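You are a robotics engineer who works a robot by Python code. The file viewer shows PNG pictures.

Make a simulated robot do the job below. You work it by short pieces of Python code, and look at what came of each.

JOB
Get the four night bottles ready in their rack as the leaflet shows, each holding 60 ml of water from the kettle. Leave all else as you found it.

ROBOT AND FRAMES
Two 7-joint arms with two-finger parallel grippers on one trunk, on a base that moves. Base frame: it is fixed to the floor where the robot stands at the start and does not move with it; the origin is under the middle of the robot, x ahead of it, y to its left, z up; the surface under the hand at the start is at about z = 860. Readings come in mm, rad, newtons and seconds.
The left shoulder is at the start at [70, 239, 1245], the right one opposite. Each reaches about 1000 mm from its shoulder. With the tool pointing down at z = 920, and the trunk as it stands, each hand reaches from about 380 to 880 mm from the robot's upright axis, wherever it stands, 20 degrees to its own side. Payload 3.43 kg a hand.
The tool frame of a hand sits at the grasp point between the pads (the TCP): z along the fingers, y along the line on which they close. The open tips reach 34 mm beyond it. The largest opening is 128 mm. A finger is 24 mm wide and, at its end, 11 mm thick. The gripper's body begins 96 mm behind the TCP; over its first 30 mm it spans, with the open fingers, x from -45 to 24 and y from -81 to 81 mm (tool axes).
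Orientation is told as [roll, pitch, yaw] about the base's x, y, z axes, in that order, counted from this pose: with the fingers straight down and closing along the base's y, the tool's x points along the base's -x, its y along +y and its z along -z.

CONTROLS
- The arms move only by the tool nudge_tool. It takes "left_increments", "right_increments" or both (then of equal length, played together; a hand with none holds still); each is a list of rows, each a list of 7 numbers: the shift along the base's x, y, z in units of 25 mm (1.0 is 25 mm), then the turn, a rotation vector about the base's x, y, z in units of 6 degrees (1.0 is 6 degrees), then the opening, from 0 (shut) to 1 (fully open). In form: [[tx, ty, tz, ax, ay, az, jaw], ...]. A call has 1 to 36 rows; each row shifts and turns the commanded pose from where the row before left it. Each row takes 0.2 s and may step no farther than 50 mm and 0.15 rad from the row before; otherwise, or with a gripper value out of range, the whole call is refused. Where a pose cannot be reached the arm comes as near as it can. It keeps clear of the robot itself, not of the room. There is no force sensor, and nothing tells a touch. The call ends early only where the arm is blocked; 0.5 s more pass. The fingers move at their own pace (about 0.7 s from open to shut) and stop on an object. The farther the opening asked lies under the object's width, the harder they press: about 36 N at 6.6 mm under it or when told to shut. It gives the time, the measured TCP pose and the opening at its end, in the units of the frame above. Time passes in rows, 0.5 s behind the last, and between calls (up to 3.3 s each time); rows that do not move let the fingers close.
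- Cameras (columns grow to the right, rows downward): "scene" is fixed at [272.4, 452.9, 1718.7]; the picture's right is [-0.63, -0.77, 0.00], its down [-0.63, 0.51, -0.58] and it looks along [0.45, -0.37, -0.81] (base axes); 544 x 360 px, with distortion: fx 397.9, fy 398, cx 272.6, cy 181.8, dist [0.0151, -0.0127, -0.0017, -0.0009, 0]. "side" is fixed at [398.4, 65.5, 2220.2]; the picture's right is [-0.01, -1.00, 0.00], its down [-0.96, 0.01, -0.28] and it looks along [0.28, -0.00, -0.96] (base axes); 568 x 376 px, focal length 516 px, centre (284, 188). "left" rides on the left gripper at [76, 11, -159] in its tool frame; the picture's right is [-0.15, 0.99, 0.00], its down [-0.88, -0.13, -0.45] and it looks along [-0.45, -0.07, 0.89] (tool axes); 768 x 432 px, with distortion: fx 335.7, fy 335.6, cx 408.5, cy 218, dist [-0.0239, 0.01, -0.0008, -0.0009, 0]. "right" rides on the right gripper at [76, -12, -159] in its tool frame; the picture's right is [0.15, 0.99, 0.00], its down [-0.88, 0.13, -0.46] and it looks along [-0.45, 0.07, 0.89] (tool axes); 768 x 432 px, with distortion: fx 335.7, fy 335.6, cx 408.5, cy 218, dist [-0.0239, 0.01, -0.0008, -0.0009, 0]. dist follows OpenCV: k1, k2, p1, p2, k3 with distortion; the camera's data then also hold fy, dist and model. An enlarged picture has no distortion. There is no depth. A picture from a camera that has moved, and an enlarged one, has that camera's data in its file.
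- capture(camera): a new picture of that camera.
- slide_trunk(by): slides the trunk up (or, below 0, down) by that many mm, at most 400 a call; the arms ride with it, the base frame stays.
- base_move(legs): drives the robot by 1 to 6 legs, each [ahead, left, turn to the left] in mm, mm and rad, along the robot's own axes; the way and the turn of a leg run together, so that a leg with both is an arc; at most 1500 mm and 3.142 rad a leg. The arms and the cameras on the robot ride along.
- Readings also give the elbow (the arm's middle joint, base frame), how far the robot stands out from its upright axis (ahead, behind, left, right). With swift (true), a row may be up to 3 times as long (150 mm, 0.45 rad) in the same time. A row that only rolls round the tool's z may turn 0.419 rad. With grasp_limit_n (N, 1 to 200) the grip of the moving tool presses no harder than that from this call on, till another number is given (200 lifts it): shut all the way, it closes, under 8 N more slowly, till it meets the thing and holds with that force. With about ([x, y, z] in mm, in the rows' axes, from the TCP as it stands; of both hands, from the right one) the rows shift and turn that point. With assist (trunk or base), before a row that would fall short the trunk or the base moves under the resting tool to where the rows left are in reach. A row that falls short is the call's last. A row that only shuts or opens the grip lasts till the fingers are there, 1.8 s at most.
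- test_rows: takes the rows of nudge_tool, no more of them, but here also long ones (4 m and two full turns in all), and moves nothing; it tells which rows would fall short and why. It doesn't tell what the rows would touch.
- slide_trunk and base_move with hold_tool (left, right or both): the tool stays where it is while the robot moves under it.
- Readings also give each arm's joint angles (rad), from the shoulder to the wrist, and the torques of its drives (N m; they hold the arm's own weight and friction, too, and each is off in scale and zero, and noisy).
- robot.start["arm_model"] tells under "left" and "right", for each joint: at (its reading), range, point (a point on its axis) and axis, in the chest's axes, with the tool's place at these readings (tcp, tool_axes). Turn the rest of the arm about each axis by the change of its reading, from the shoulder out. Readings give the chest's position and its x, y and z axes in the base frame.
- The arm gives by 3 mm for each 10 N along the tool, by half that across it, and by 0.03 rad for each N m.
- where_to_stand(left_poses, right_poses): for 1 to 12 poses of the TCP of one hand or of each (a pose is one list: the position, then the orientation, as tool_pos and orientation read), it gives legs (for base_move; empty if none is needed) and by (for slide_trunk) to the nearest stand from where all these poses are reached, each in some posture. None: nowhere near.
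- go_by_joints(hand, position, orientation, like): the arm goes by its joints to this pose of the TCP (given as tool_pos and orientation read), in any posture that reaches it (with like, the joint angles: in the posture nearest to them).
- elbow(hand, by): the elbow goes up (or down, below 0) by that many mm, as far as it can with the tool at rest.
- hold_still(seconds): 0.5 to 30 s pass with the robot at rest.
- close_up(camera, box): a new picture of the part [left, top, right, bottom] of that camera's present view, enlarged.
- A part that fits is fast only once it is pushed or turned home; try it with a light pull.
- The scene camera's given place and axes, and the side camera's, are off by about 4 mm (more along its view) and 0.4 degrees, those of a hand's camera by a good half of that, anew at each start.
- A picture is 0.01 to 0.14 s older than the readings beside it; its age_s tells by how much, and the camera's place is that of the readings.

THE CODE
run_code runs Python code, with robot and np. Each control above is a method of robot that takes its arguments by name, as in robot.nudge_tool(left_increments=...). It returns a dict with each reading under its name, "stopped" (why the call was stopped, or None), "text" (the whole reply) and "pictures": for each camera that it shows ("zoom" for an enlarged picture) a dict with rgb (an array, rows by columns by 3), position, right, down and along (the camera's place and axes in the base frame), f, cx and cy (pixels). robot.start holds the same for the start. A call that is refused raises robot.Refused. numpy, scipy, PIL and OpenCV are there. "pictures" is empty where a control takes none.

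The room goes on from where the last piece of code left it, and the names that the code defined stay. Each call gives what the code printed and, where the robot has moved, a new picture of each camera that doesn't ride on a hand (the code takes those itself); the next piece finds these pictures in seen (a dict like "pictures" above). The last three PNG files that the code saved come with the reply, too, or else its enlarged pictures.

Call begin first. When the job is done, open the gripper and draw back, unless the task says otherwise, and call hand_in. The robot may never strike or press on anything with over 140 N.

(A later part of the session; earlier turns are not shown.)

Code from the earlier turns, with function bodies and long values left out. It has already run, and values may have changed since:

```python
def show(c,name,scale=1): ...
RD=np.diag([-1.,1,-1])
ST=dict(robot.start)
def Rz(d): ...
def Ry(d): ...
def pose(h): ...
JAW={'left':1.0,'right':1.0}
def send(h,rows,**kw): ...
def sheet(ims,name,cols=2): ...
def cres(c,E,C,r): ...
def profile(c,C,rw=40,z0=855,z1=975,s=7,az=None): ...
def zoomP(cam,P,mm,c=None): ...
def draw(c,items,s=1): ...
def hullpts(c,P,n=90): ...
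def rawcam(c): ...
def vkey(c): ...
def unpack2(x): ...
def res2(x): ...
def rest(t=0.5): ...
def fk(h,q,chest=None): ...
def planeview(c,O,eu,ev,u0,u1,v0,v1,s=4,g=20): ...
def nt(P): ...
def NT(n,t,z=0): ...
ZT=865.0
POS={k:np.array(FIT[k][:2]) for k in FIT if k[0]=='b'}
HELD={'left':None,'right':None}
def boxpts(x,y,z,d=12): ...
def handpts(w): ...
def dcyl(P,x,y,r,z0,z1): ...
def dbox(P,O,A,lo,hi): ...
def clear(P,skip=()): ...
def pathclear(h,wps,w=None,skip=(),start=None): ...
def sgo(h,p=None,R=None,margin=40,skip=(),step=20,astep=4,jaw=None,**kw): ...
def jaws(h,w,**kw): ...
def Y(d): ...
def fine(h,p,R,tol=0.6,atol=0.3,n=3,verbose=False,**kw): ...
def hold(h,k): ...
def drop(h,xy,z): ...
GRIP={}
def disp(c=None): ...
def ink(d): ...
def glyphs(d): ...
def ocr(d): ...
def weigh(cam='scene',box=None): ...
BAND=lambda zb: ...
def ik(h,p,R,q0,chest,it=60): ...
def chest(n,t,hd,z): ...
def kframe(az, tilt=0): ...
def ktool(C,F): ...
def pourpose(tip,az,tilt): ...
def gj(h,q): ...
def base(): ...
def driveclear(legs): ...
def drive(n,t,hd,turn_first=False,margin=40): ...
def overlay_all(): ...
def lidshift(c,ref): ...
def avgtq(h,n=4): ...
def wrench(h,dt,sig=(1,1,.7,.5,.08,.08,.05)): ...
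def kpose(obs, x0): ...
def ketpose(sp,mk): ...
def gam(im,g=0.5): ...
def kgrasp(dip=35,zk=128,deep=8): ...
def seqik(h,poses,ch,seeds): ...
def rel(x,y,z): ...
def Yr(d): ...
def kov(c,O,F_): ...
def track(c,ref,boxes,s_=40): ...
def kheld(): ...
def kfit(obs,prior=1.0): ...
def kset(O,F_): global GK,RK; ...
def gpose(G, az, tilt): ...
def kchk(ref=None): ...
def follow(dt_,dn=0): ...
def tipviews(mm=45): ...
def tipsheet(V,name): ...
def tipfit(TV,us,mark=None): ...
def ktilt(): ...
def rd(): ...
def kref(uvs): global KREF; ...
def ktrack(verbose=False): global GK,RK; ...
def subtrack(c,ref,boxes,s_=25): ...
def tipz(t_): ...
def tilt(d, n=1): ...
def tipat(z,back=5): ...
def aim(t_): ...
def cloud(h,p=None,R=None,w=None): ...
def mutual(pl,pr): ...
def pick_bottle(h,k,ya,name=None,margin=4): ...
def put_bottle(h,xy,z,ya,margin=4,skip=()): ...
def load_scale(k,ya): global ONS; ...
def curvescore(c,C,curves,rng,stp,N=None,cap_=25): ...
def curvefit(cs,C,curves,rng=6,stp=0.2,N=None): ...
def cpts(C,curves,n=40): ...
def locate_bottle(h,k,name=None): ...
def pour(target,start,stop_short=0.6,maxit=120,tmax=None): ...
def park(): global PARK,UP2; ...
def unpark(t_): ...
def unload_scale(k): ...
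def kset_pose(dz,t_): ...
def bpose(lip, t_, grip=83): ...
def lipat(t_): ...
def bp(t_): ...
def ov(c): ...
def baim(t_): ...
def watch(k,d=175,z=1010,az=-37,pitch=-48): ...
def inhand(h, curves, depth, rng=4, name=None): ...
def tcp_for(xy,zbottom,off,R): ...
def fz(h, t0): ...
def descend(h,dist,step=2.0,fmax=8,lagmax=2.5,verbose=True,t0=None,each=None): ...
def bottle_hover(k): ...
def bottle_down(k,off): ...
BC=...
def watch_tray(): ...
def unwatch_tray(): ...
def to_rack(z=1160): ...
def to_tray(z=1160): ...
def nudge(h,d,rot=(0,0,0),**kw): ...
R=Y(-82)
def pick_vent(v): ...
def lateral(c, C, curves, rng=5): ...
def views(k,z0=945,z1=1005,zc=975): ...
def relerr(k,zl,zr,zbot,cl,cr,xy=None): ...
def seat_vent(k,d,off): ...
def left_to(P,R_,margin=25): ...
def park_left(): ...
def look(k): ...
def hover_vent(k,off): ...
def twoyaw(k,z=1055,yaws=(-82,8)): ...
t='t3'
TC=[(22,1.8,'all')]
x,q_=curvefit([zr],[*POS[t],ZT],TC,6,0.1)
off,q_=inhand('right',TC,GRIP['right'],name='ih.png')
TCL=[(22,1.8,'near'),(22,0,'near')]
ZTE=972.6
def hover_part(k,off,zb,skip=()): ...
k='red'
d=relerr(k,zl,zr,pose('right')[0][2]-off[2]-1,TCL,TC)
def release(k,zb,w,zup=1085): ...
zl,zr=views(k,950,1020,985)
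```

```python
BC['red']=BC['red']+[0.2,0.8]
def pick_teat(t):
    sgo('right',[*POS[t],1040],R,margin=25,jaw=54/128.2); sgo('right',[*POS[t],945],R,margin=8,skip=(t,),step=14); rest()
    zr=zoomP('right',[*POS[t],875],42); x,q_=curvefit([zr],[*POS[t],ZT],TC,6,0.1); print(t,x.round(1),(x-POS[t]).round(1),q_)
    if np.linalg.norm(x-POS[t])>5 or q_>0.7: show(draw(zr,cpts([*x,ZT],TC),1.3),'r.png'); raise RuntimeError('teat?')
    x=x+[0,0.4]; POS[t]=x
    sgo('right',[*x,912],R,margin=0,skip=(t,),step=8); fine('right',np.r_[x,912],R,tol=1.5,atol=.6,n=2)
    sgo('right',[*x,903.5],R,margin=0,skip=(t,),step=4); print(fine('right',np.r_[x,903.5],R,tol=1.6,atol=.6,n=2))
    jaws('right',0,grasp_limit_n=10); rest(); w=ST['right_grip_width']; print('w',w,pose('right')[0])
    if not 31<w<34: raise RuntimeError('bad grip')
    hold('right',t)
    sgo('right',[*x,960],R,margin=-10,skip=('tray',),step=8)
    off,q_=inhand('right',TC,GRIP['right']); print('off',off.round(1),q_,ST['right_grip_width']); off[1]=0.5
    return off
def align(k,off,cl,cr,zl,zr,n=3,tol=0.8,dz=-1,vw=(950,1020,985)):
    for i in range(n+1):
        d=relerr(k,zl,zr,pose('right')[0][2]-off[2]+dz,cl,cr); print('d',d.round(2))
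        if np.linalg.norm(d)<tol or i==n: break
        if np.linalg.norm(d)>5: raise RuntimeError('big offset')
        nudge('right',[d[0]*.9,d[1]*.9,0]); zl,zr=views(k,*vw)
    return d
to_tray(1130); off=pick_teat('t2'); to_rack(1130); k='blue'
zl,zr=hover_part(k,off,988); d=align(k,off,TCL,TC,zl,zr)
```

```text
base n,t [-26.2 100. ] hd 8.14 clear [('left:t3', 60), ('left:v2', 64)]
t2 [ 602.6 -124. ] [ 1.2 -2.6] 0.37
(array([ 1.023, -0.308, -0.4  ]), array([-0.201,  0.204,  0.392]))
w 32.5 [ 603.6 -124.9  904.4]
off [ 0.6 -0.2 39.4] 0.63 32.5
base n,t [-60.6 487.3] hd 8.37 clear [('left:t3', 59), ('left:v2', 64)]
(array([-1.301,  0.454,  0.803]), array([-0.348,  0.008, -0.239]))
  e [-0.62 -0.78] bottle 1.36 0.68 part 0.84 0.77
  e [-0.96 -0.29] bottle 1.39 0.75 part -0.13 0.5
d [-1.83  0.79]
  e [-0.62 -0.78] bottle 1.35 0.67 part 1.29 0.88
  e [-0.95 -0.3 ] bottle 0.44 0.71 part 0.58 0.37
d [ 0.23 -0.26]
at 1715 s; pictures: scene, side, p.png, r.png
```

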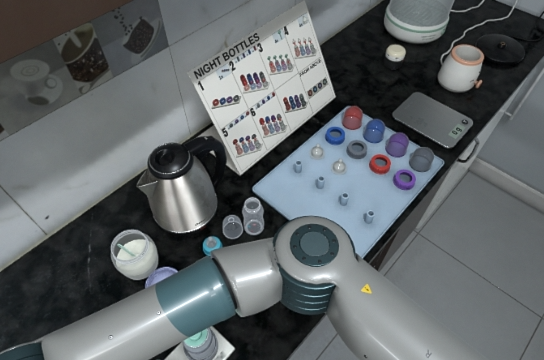

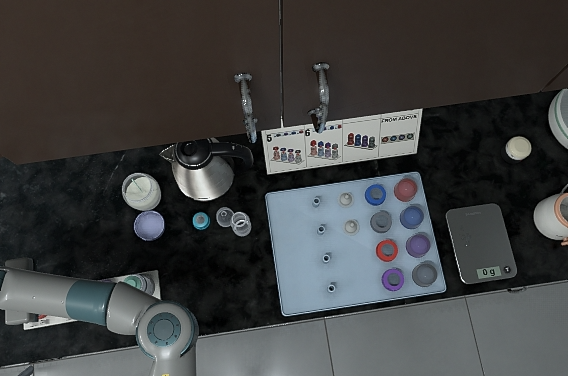

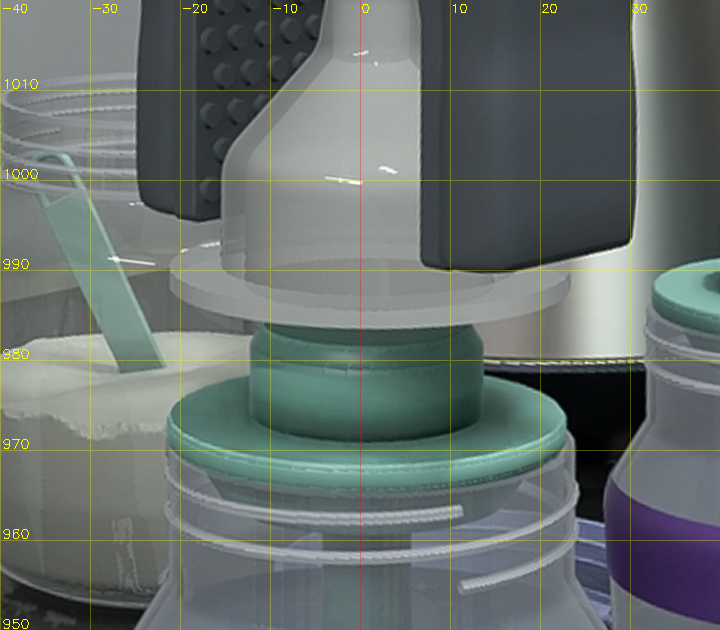

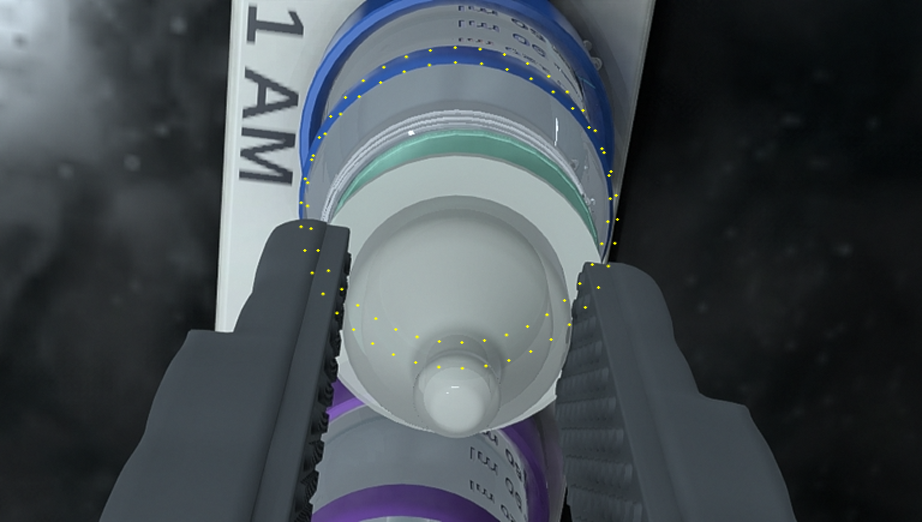

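```python
def seat_teat(k,off):
    nudge('right',[0,0,-3]); z,lag,f,t0=descend('right',17,step=1.8,fmax=2.5,lagmax=3)
    if z>ZTE+off[2]+3.5: views(k,950,1020,985); raise RuntimeError('not down')
    release(k,ZTE,56)
    zl,zr=views(k,950,1020,985); print(relerr(k,zl,zr,ZTE-0.3,TCL,TC))
seat_teat(k,off)
```

```text
z1021.8 lag-0.1 F-0.0 | z1022.1 lag2.0 F0.4 | z1018.3 lag-0.0 F0.0 | z1017.4 lag0.9 F0.1 | z1014.6 lag-0.1 F-0.5 | z1012.9 lag-0.0 F-0.0 | z1011.9 lag0.8 F1.2 | z1011.8 lag2.5 F3.4
  e [-0.62 -0.78] bottle 1.36 0.67 part 0.59 0.94
  e [-0.96 -0.28] bottle 0.55 0.77 part 0.16 0.93
[-0.159 -0.862]
at 1725 s; pictures: scene, side, p.png, r.png
```

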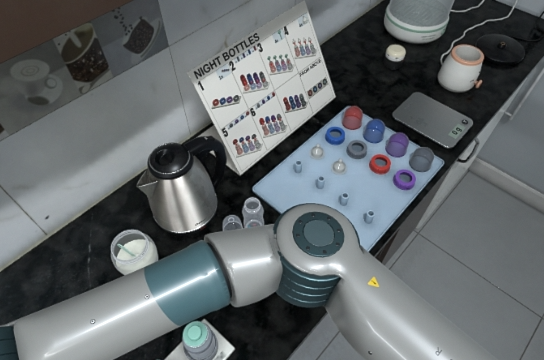

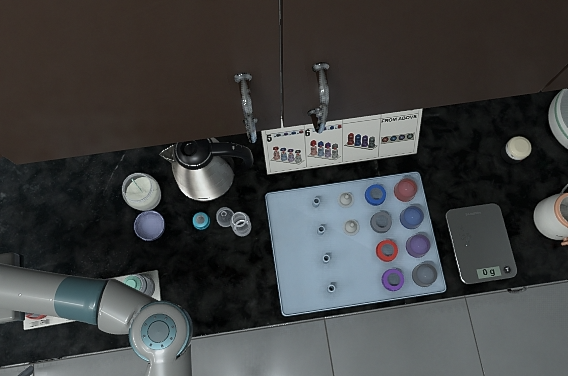

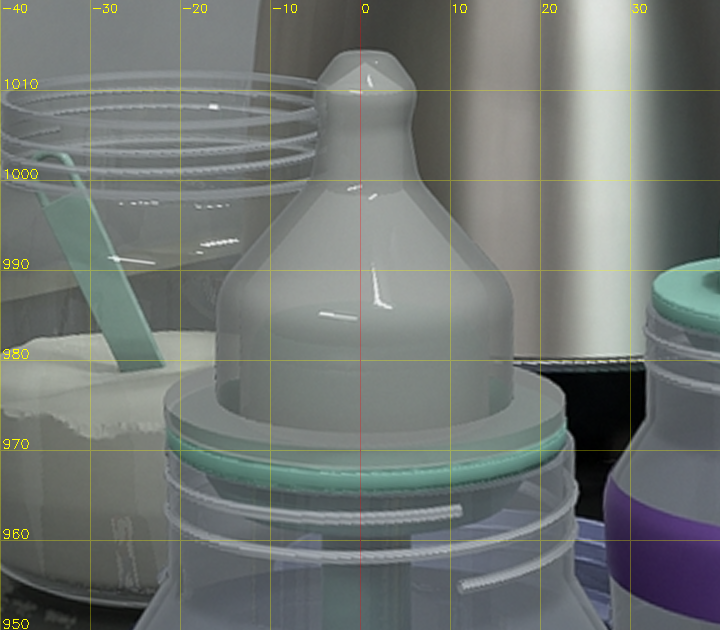

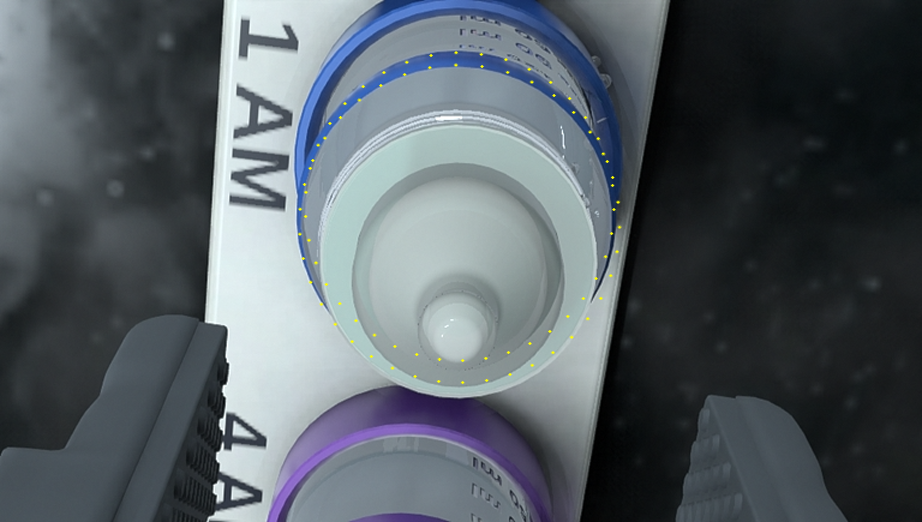

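```python
BC['blue']=BC['blue']+[-0.7,-0.3]
to_tray(1130); off=pick_teat('t1'); to_rack(1130); k='purple'
zl,zr=hover_part(k,off,988); d=align(k,off,TCL,TC,zl,zr)
if np.linalg.norm(d)<1.0: seat_teat(k,off)
```

```text
base n,t [-30.1  99.8] hd 8.48 clear [('left:t2', 54), ('left:t3', 58)]
t1 [ 678.3 -112.7] [ 0.6 -1.1] 0.39
(array([-0.966,  0.818,  0.4  ]), array([-0.026, -0.235,  0.391]))
w 32.7 [ 680.  -111.9  904.5]
off [ 0.7  1.5 39.5] 0.59 32.7
base n,t [-58.1 486.3] hd 7.96 clear [('left:t2', 57), ('left:t3', 60)]
(array([-0.167,  0.466,  1.494]), array([ 0.104, -0.333,  0.162]))
  e [-0.63 -0.78] bottle 0.26 0.55 part 1.22 0.83
  e [-0.96 -0.27] bottle -1.29 0.76 part -0.35 0.39
d [0.81 0.57]
  e [-0.63 -0.78] bottle 0.28 0.56 part -0.08 0.91
  e [-0.97 -0.25] bottle -1.77 0.73 part -2.01 0.37
d [-0.17 -0.33]
z1022.3 lag-0.5 F-0.0 | z1019.6 lag-1.4 F0.9 | z1018.0 lag-1.2 F1.6 | z1016.9 lag-0.5 F1.2 | z1014.9 lag-0.7 F1.6 | z1014.5 lag0.7 F1.9 | z1014.4 lag2.4 F4.7
  e [-0.63 -0.78] bottle 0.28 0.58 part 0.06 0.8
  e [-0.96 -0.26] bottle -1.89 0.8 part -2.6 0.86
[-0.833  0.388]
at 1779 s; pictures: scene, side, p.png, r.png
```

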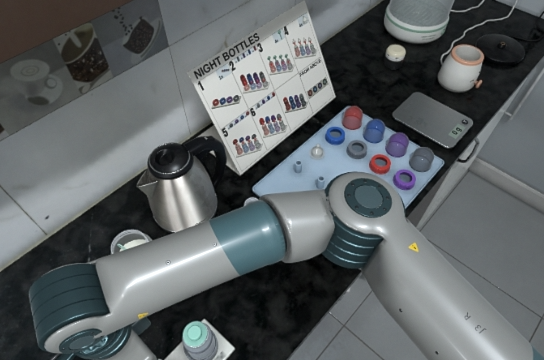

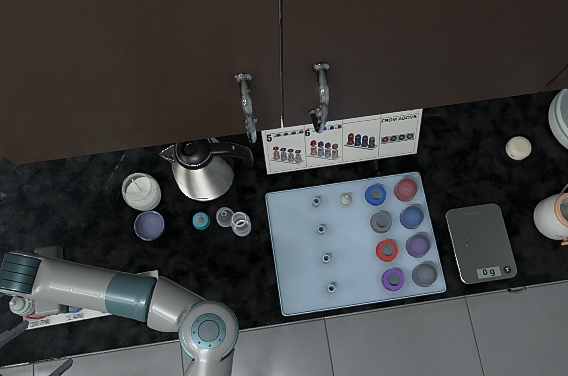

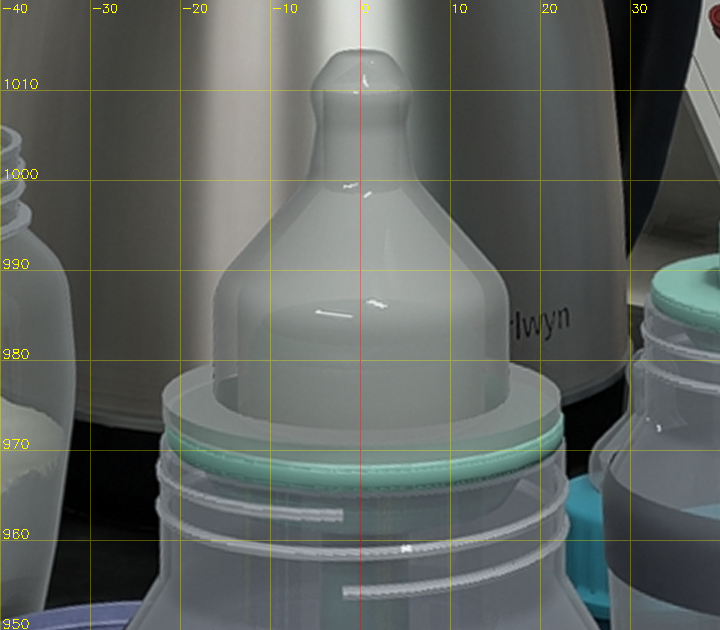

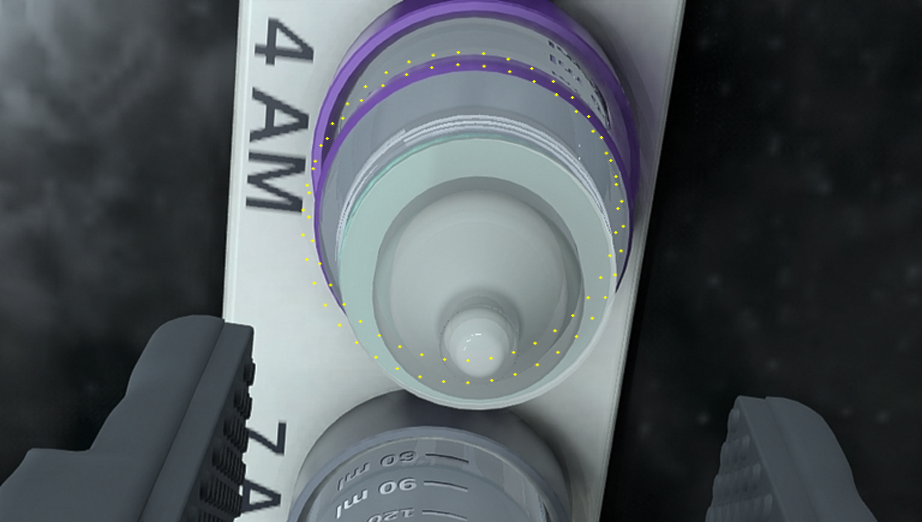

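```python
BC['purple']=BC['purple']+[1.1,-0.6]
to_tray(1130); off=pick_teat('t0'); to_rack(1130); k='grey'
zl,zr=hover_part(k,off,988); d=align(k,off,TCL,TC,zl,zr)
```

```text
base n,t [-27.  107.5] hd 7.85 clear [('left:t2', 55), ('left:t3', 58)]
t0 [ 755.4 -102.5] [ 1.3 -1.4] 0.4
(array([ 1.072, -0.211, -0.9  ]), array([-0.032,  0.227, -0.124]))
w 32.6 [ 754.5 -102.4  904.7]
off [-0.7  0.9 39.7] 0.52 32.6
base n,t [-64.4 482.7] hd 7.85 clear [('left:t2', 54), ('left:t3', 58)]
(array([ 0.263,  1.565, -0.498]), array([-0.276, -0.097, -0.067]))
  e [-0.74 -0.68] bottle 0.08 0.81 part 0.23 0.89
  e [-0.96 -0.3 ] bottle -0.12 0.71 part 0.77 0.44
d [ 1.29 -1.18]
  e [-0.74 -0.68] bottle 0.15 0.83 part -0.21 0.92
  e [-0.96 -0.27] bottle -1.0 0.79 part -1.39 0.48
d [-0.36 -0.15]
at 1825 s; pictures: scene, side, p.png, r.png
```

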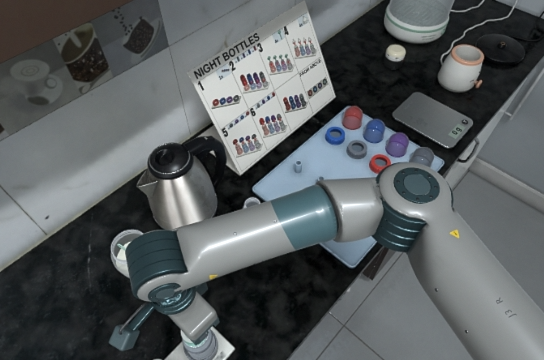

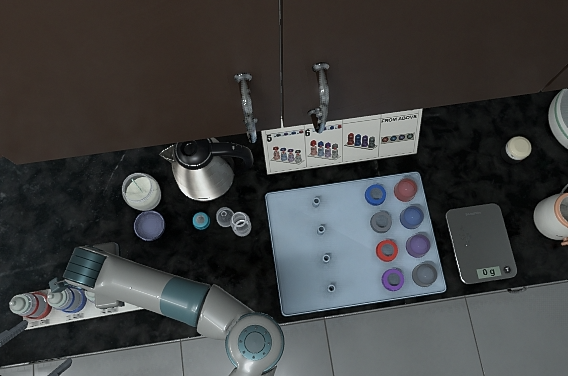

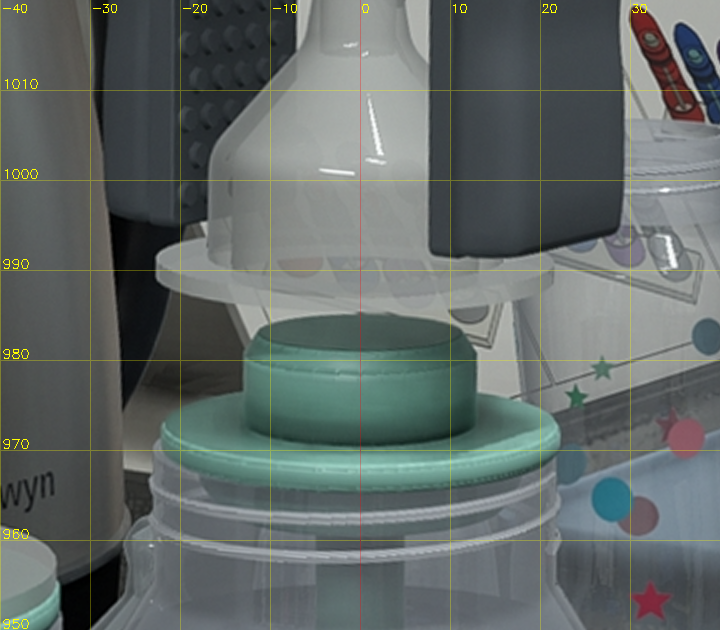

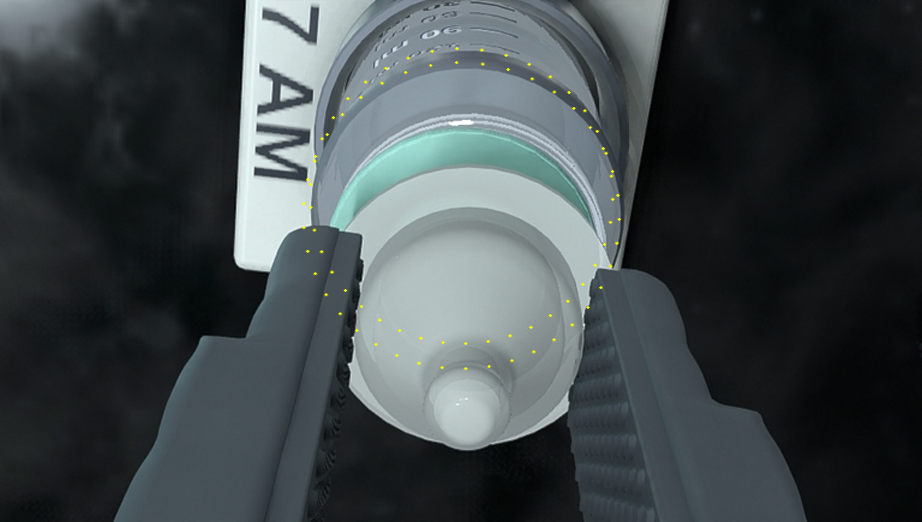

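```python
nudge('right',[-0.6,0,-1]); seat_teat(k,off)
```

```text
z1021.7 lag-0.6 F-0.0 | z1021.6 lag1.1 F-0.4 | z1020.0 lag1.3 F0.4 | z1017.6 lag0.7 F0.2 | z1014.8 lag-0.3 F0.3 | z1013.8 lag0.5 F-0.9 | z1012.0 lag0.5 F1.3 | z1012.0 lag2.3 F3.2
  e [-0.74 -0.68] bottle 0.08 0.81 part -0.31 0.69
  e [-0.96 -0.29] bottle -0.39 0.75 part -0.36 0.64
[ 0.302 -0.903]
at 1834 s; pictures: scene, side, p.png, r.png
```

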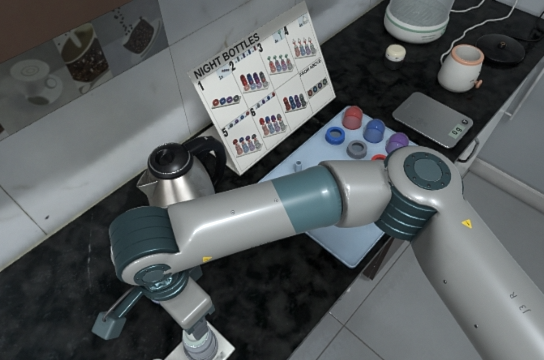

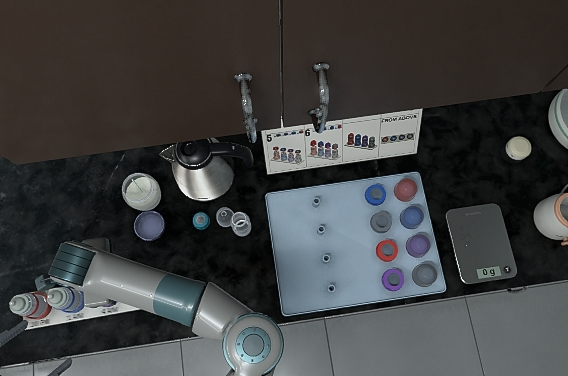

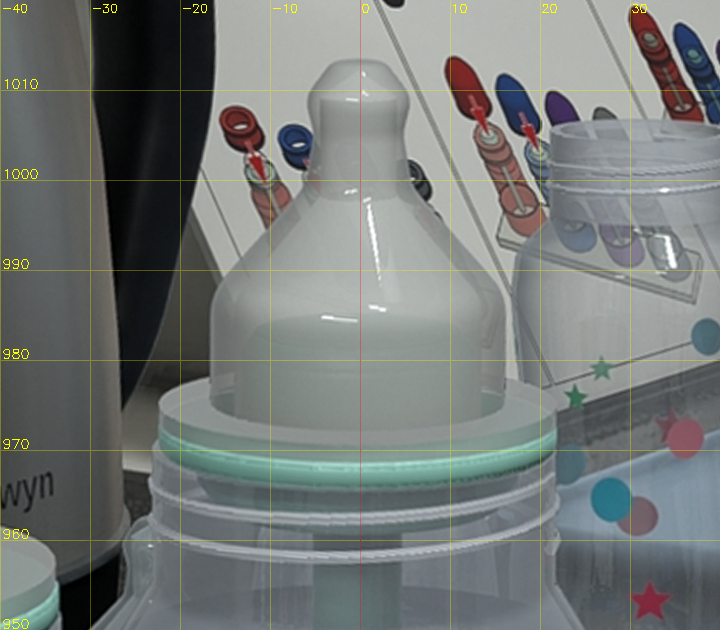

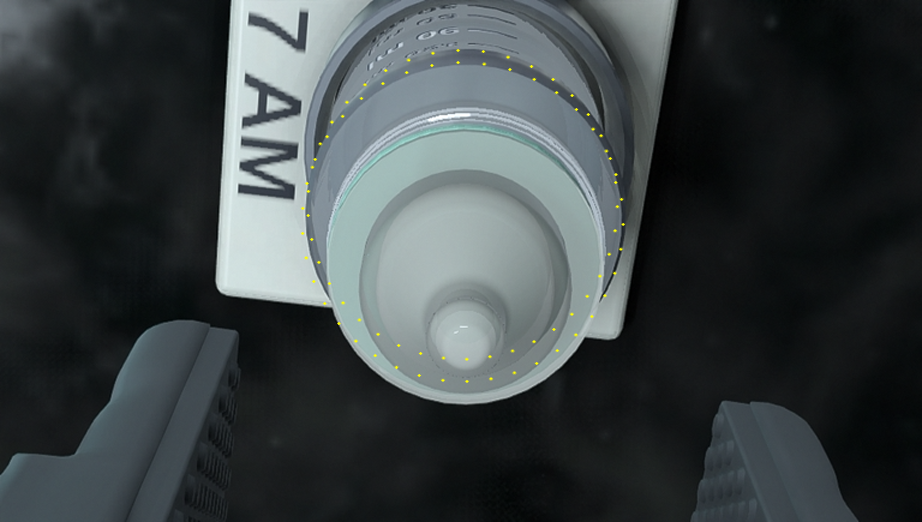

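```python
for kk in BC:
    for n in list(POS):
        if np.linalg.norm(POS[n]-BC[kk])<6: POS[n]=BC[kk].copy()
to_tray(1130); watch_tray()
t='c_red'
sgo('right',[*POS[t],1040],R,margin=25,jaw=72/128.2); sgo('right',[*POS[t],945],R,margin=8,skip=(t,),step=12); rest()
CC=[(16.9,19.2,'all'),(28,3,'front'),(26.3,19.2,'all')]
zr=zoomP('right',[*POS[t],880],45); x,q_=curvefit([zr],[*POS[t],ZT],CC,6,0.1); print(x,x-POS[t],q_)
show(draw(zr,cpts([*x,ZT],CC),1.3),'r.png')
zl=zoomP('left',[*x,890],60); show(profile(zl,x,50,850,925,9),'p.png')
```

```text
base n,t [-26.6 100.7] hd 7.39 clear [('left:t2', 56), ('left:t3', 61)]
Traceback (most recent call last):
  File "code147", line 4, in <module>
    to_tray(1130); watch_tray()
                   ~~~~~~~~~~^^
  File "code117", line 2, in watch_tray
    sgo('left',NT(490,280,1060),Rz(-50)@Ry(-48)@RD,margin=40); sgo('left',NT(490,100,1005),Rz(-62)@Ry(-50)@RD,margin=40)
    ~~~^^^^^^^^^^^^^^^^^^^^^^^^^^^^^^^^^^^^^^^^^^^^^^^^^^^^^^
  File "code34", line 61, in sgo
    if c[0][1]<margin: raise RuntimeError(f'clearance {c}')
                       ^^^^^^^^^^^^^^^^^^^^^^^^^^^^^^^^^^^^
RuntimeError: clearance [('t0', 22.8), ('t1', 39.7), ('v0', 44.3), ('v1', 50.4)]
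at 1843 s; pictures: scene, side
```

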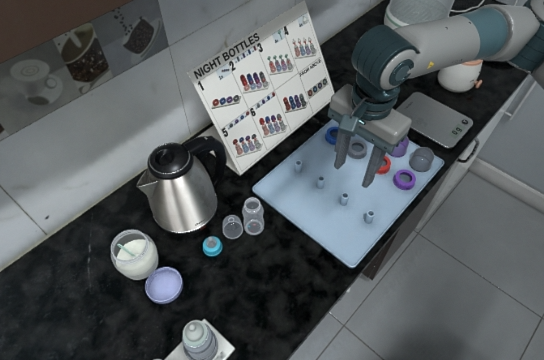

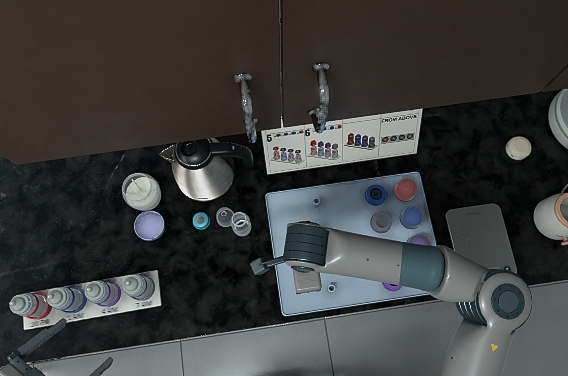

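```python
def park_left():
    b=nt(base()); return left_to(NT(b[0]+440,b[1]+410,1070),Rz(-37)@Ry(-48)@RD)
park_left()
t='c_red'
sgo('right',[*POS[t],1040],R,margin=25,jaw=72/128.2); sgo('right',[*POS[t],945],R,margin=8,skip=(t,),step=12); rest()
CC=[(16.9,19.2,'all'),(28,3,'front'),(26.3,19.2,'all')]
zr=zoomP('right',[*POS[t],880],45); x,q_=curvefit([zr],[*POS[t],ZT],CC,6,0.1); print(x,x-POS[t],q_)
show(draw(zr,cpts([*x,ZT],CC),1.5),'r.png')
```

```text
[ 612.904 -203.96 ] [-1.1 -0.2] 0.27
at 1851 s; pictures: scene, side, r.png
```

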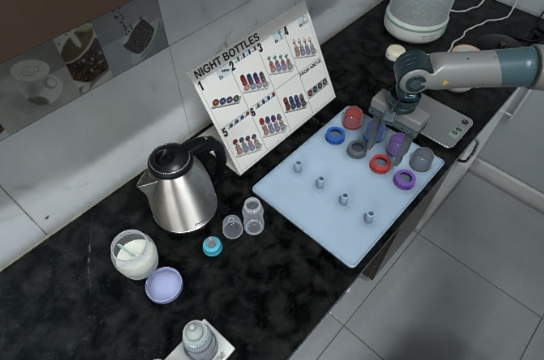

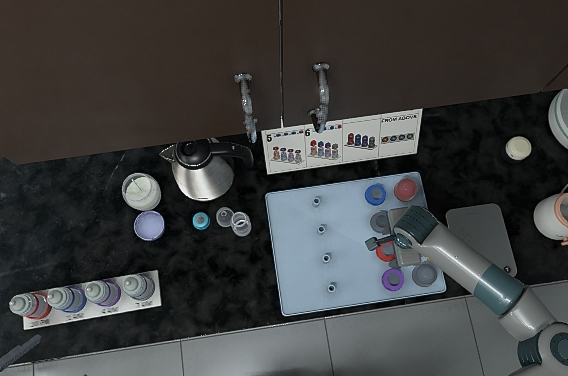

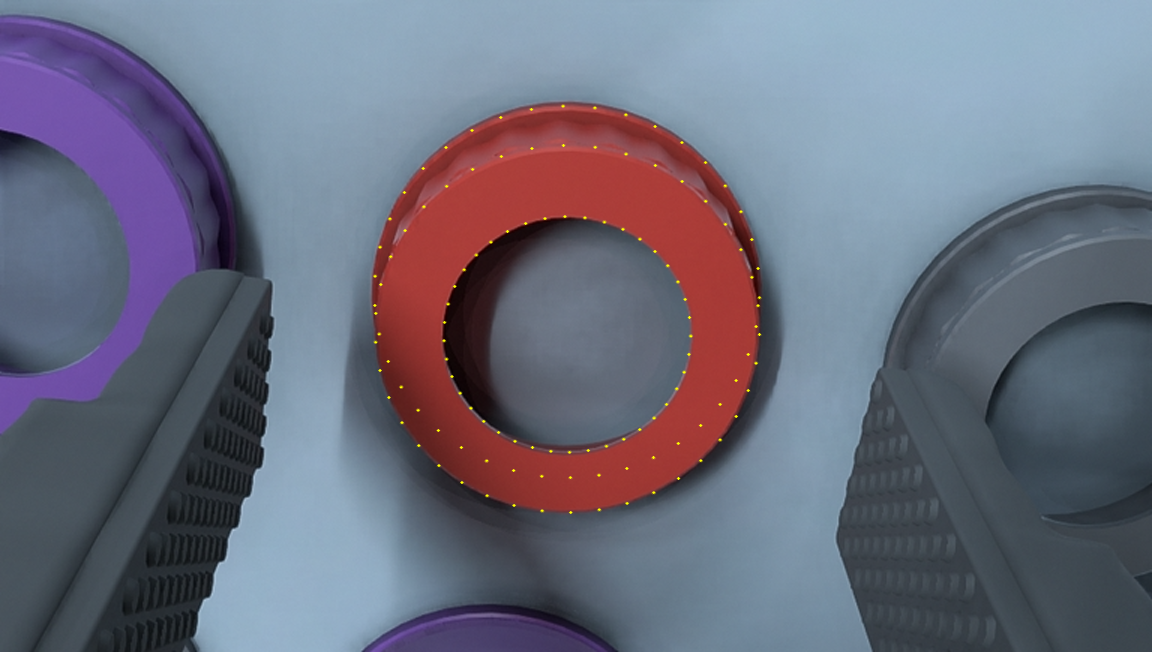

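```python
CC=[(16.9,19.2,'all'),(26.1,19.2,'all')]
def grab_collar(t,x):
    POS[t]=x
    sgo('right',[*x,925],R,margin=3,skip=(t,),step=8,jaw=63/128.2); fine('right',np.r_[x,925],R,tol=1.5,atol=.6,n=2)
    sgo('right',[*x,904],R,margin=2,skip=(t,),step=5); print(fine('right',np.r_[x,904],R,tol=1.6,atol=.6,n=2))
    jaws('right',0,grasp_limit_n=25); rest(); w=ST['right_grip_width']; print('w',w,pose('right')[0])
    if not 50<w<54: raise RuntimeError('bad grip')
    hold('right',t)
    sgo('right',[*x,935],R,margin=-10,skip=('tray',),step=8); sgo('right',[*x,990],R,margin=5,step=14)
    off,q_=inhand('right',CC,GRIP['right'],name='ih.png'); print('off',off.round(1),q_,ST['right_grip_width']); off[1]=0.5
    return off
jaws('right',63)
off=grab_collar(t,x)
```

```text
(array([-0.696, -0.56 , -0.1  ]), array([-0.47 ,  0.048, -0.296]))
w 52.8 [ 613.5 -203.3  904.3]
off [-1.3  1.4 39.3] 0.32 52.8
at 1860 s; pictures: scene, side, ih.png
```

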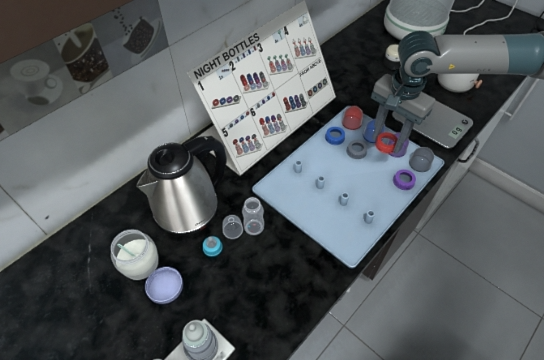

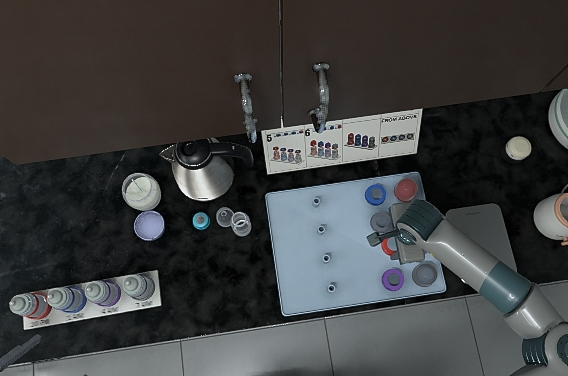

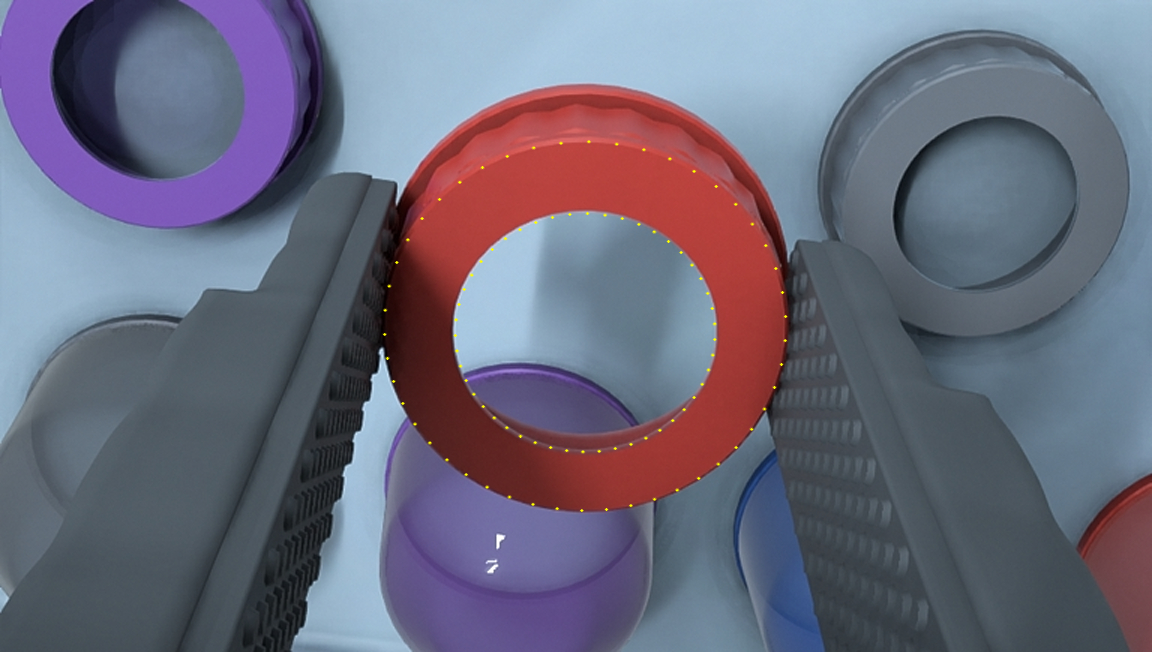

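```python
CCL=[(28,0,'near'),(28,3,'near'),(26.1,19.2,'near')]
to_rack(1130); k='red'
def stack(k): return tuple(n for n in POS if np.linalg.norm(POS[n]-BC[k])<10 and n!=HELD['right'])
look(k)
sgo('right',tcp_for(BC[k],1080,off,R),R,margin=40)
T=tcp_for(BC[k],1022,off,R); sgo('right',T,R,margin=5,step=12); fine('right',T,R,tol=1.6,atol=.6,n=2)
T=tcp_for(BC[k],984,off,R); sgo('right',T,R,margin=0,step=6,skip=stack(k)); print(fine('right',T,R,tol=2,atol=.6,n=1))
zl,zr=views(k,950,1020,985)
d=relerr(k,zl,zr,pose('right')[0][2]-off[2]-1,CCL,CC); print(d)
```

```text
base n,t [-59.6 491.7] hd 7.33 clear [('right:t0', 83), ('left:t2', 87)]
(array([-0.364,  0.553,  0.507]), array([ 0.349,  0.396, -0.011]))
  e [-0.62 -0.78] bottle 0.84 0.76 part 0.27 0.92
  e [-0.96 -0.28] bottle -0.24 0.67 part -1.4 0.71
[-1.287  0.298]
at 1881 s; pictures: scene, side, p.png, r.png
```

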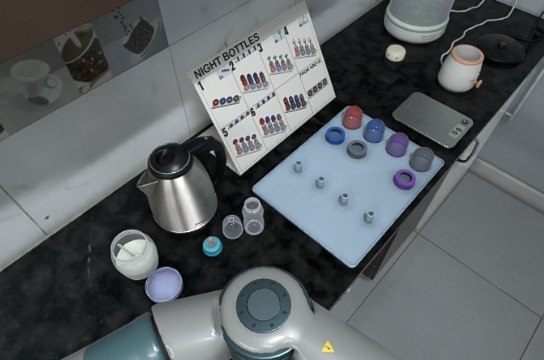

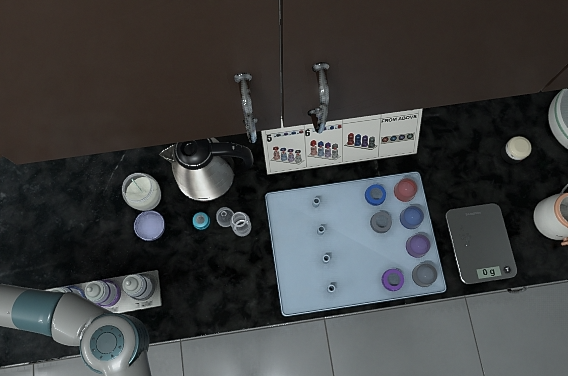

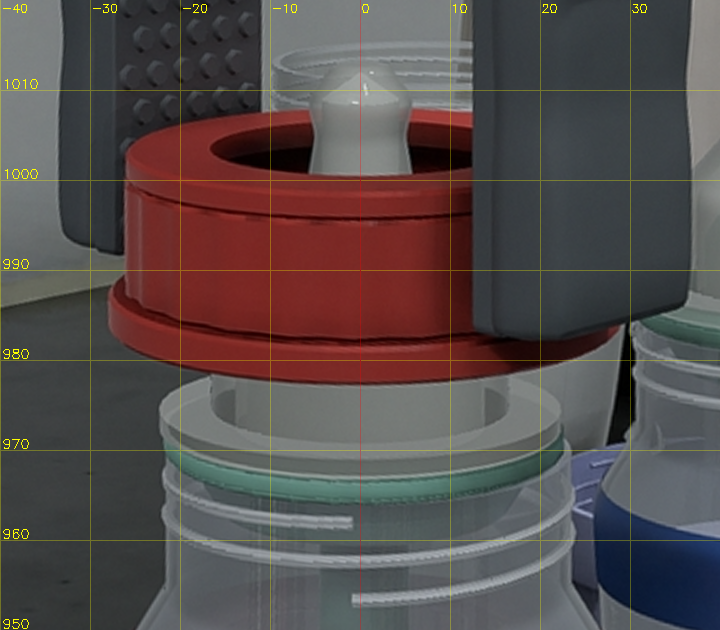

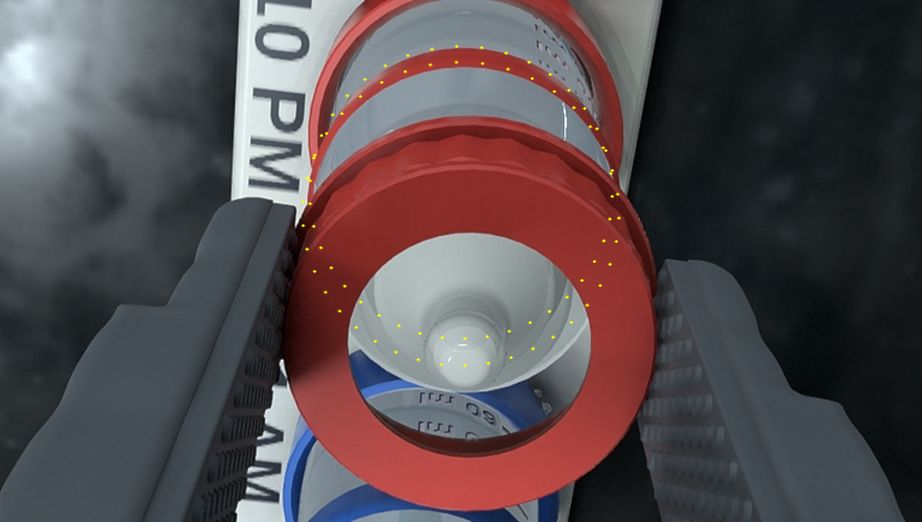

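```python
d=align(k,off,CCL,CC,zl,zr,n=2,tol=0.7)
z,lag,f,t0=descend('right',28,step=2,fmax=4,lagmax=3.5); print('bottom',z-off[2],f.round(1))
zl,zr=views(k,940,1010,975)
```

```text
e [-0.62 -0.78] bottle 0.84 0.76 part 0.27 0.92
  e [-0.96 -0.28] bottle -0.24 0.67 part -1.4 0.71
d [-1.29  0.3 ]
  e [-0.62 -0.78] bottle 0.86 0.76 part 0.06 0.9
  e [-0.96 -0.29] bottle -0.29 0.66 part -0.59 0.68
d [-0.02 -1.01]
  e [-0.62 -0.78] bottle 0.86 0.76 part 0.59 0.9
  e [-0.96 -0.29] bottle -0.16 0.68 part -0.28 0.65
d [-0.03 -0.32]
z1021.1 lag0.7 F-0.0 | z1018.9 lag0.5 F0.3 | z1016.6 lag0.2 F0.7 | z1014.8 lag0.4 F0.3 | z1014.0 lag1.6 F0.8 | z1012.0 lag1.6 F0.2 | z1009.5 lag1.1 F0.7 | z1007.1 lag0.7 F0.3 | z1005.4 lag1.0 F0.5 | z1004.9 lag2.5 F1.9 | z1004.9 lag4.5 F5.6
bottom 965.5929519274666 [ 1.4 -0.5  5.6]
at 1889 s; pictures: scene, side, p.png, r.png
```

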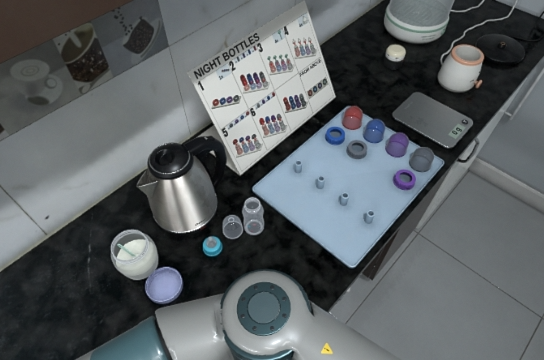

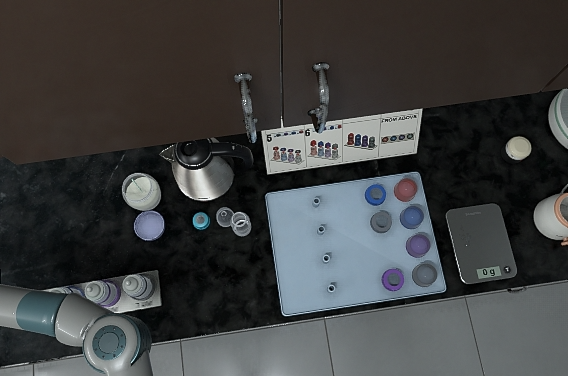

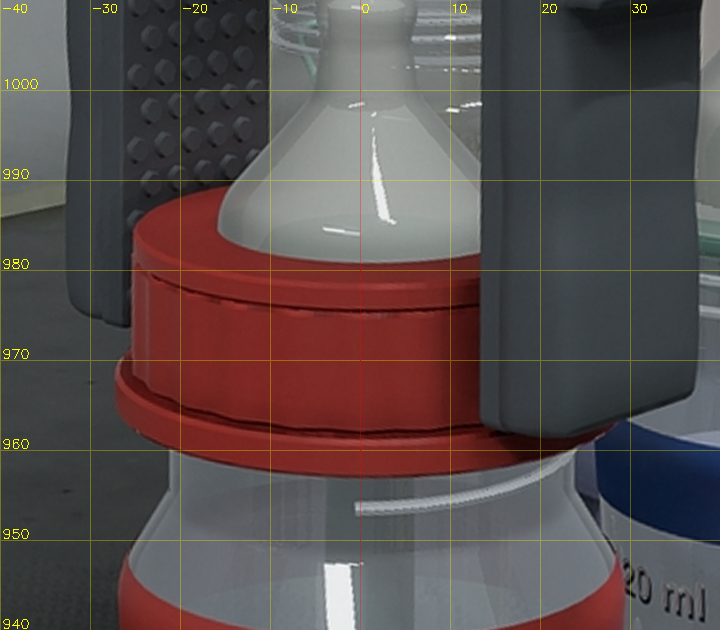

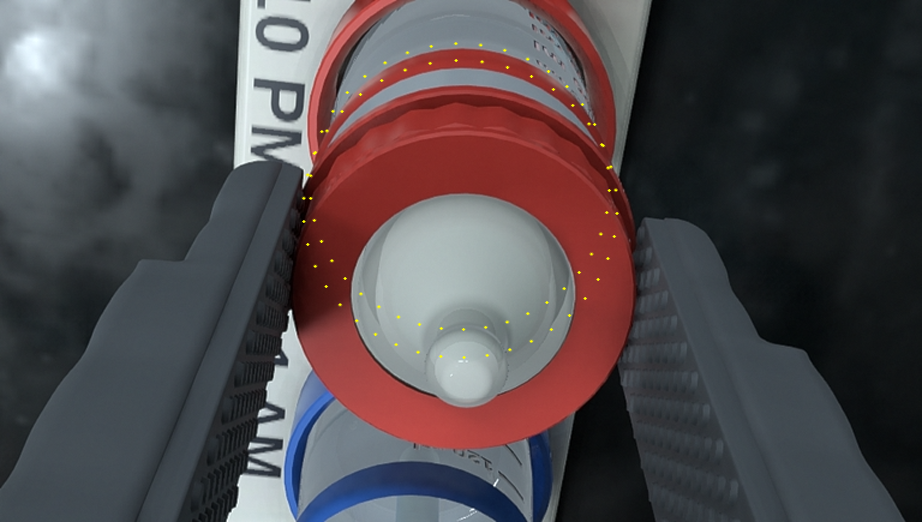

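```python
z,lag,f,t0=descend('right',8,step=1.6,fmax=20,lagmax=10,t0=t0); print('bottom',z-off[2],f.round(1))
zl,zr=views(k,940,1010,975)
```

```text
z1004.8 lag1.5 F9.8 | z1004.8 lag3.1 F12.4 | z1004.8 lag4.7 F16.9 | z1004.7 lag6.2 F18.8 | z1004.7 lag7.8 F22.8
bottom 965.3929519274667 [-1.4 -3.6 22.8]
at 1892 s; pictures: scene, side, p.png, r.png
```

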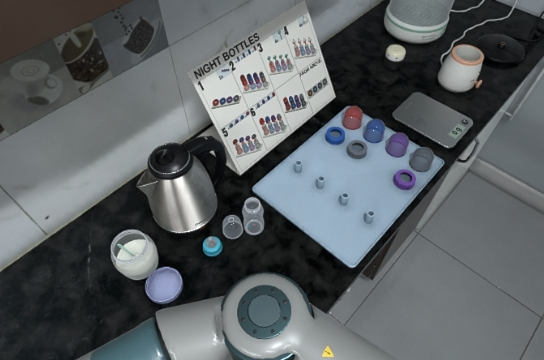

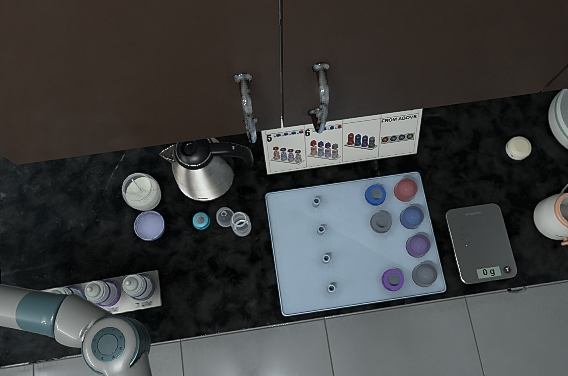

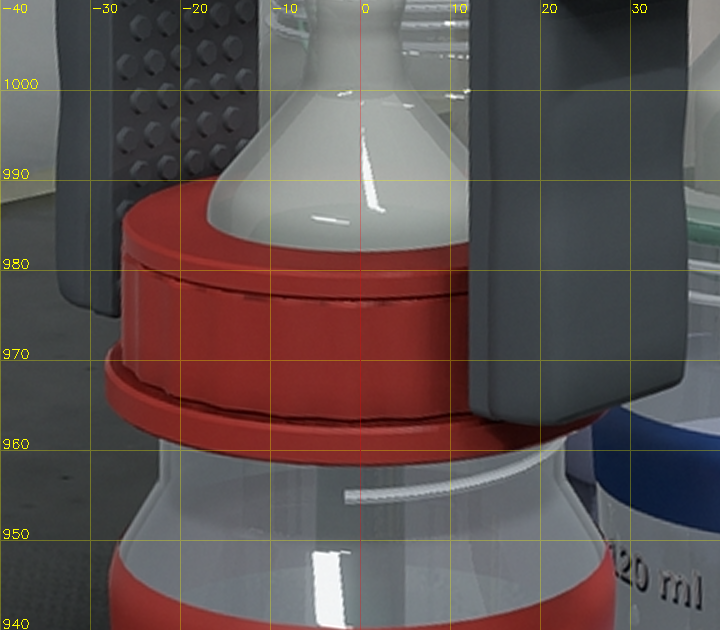

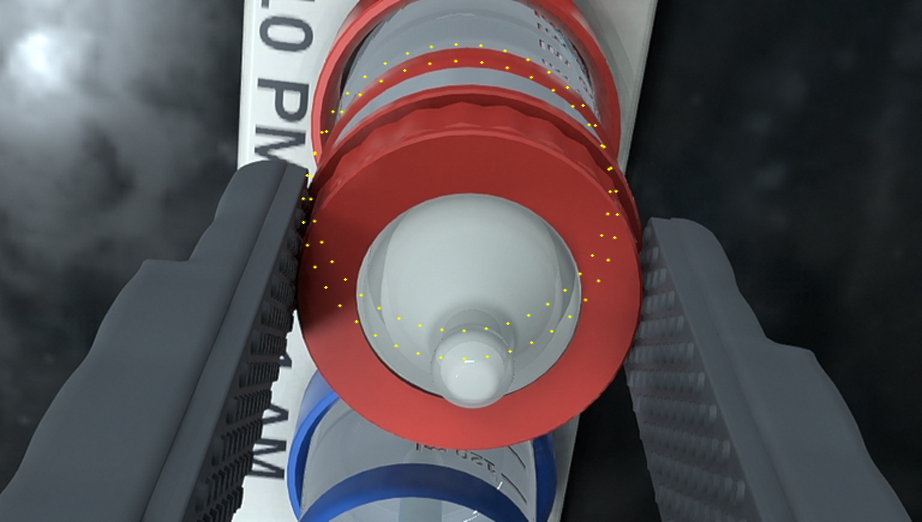

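```python
nudge('right',[0,0,7.5]); rest(); print(pose('right')[0],fz('right',t0).round(1))
p,R_=pose('right')
print([ (ya,mutual(pose('left'),(p,Y(ya)))) for ya in (60,30,0,-30,-82,-120,-160,-200,-240)])
print(robot.start['arm_model']['right']['range'] if isinstance(robot.start['arm_model']['right'],dict) and 'range' in robot.start['arm_model']['right'] else robot.start['arm_model']['right'])
```

```text
[ 477.9  695.2 1005.7] [-0.1 -2.8  7.2]
[(60, 103), (30, 103), (0, 108), (-30, 118), (-82, 106), (-120, 103), (-160, 103), (-200, 117), (-240, 115)]
[[-1.15192, 2.96706], [-0.40143, 2.56563], [-2.56563, 2.56563], [0.03491, 2.51327], [-2.86234, 2.86234], [-2.00713, 2.00713], [-3.00197, 3.00197]]
at 1893 s; pictures: scene, side
```

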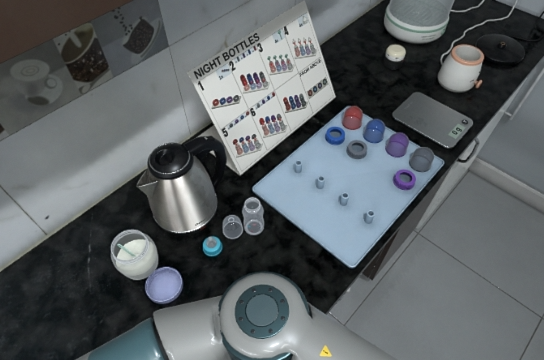

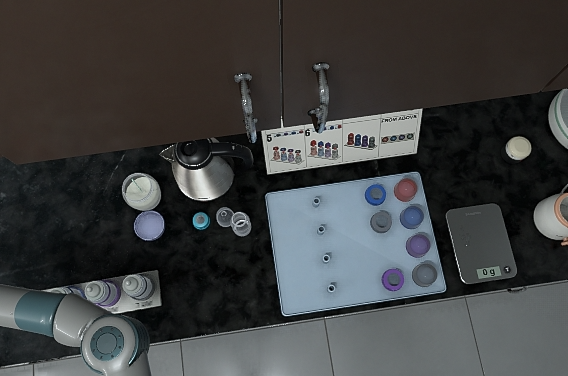

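```python
def twist(deg,step=5,dz=0,ab=None):
    n=int(np.ceil(abs(deg)/step)); kw={} if ab is None else {'about':[float(v) for v in ab]}
    return send('right',[[0,0,dz/n/25,0,0,deg/n/6,JAW['right']]]*n,**kw)
def yaw(h='right'):
    R_=pose(h)[1]; return np.degrees(np.arctan2(-R_[1,0],-R_[0,0]))
def tq(): return np.round(ST['right_joint torques'],2)
def side(k,z0=900,z1=1000,s=4.5,rw=38):
    rest(); return profile(zoomP('left',[*BC[k],(z0+z1)/2],(z1-z0)*0.62),BC[k],rw,z0,z1,s)
ims=[side(k)]; print(yaw(),pose('right')[0],tq())
for i in range(3):
    twist(-20,4,ab=pose('right')[1]@np.array([-1,0,0.])); ims.append(side(k)); print(round(yaw(),1),pose('right')[0],tq(),fz('right',t0).round(1))
sheet(ims,'p.png',4)
```

```text
-81.93296470370771 [ 477.8  695.2 1005.7] [25.65 -0.7   6.93  1.23  0.11 -0.65  0.11]
-101.6 [ 477.2  694.8 1002.9] [25.95  0.63  5.92  0.55 -0.25  0.41  0.14] [-0.6  2.1  6.4]
-121.9 [ 477.2  695.1 1003.7] [24.78  0.31  5.56  0.4  -0.25  0.06  0.17] [-0.9  0.6  8.6]
-141.8 [ 477.5  695.5 1003.5] [24.75  1.53  5.31  0.13 -0.42  0.33  0.16] [-1.4  1.9  8.7]
at 1899 s; pictures: scene, side, p.png
```

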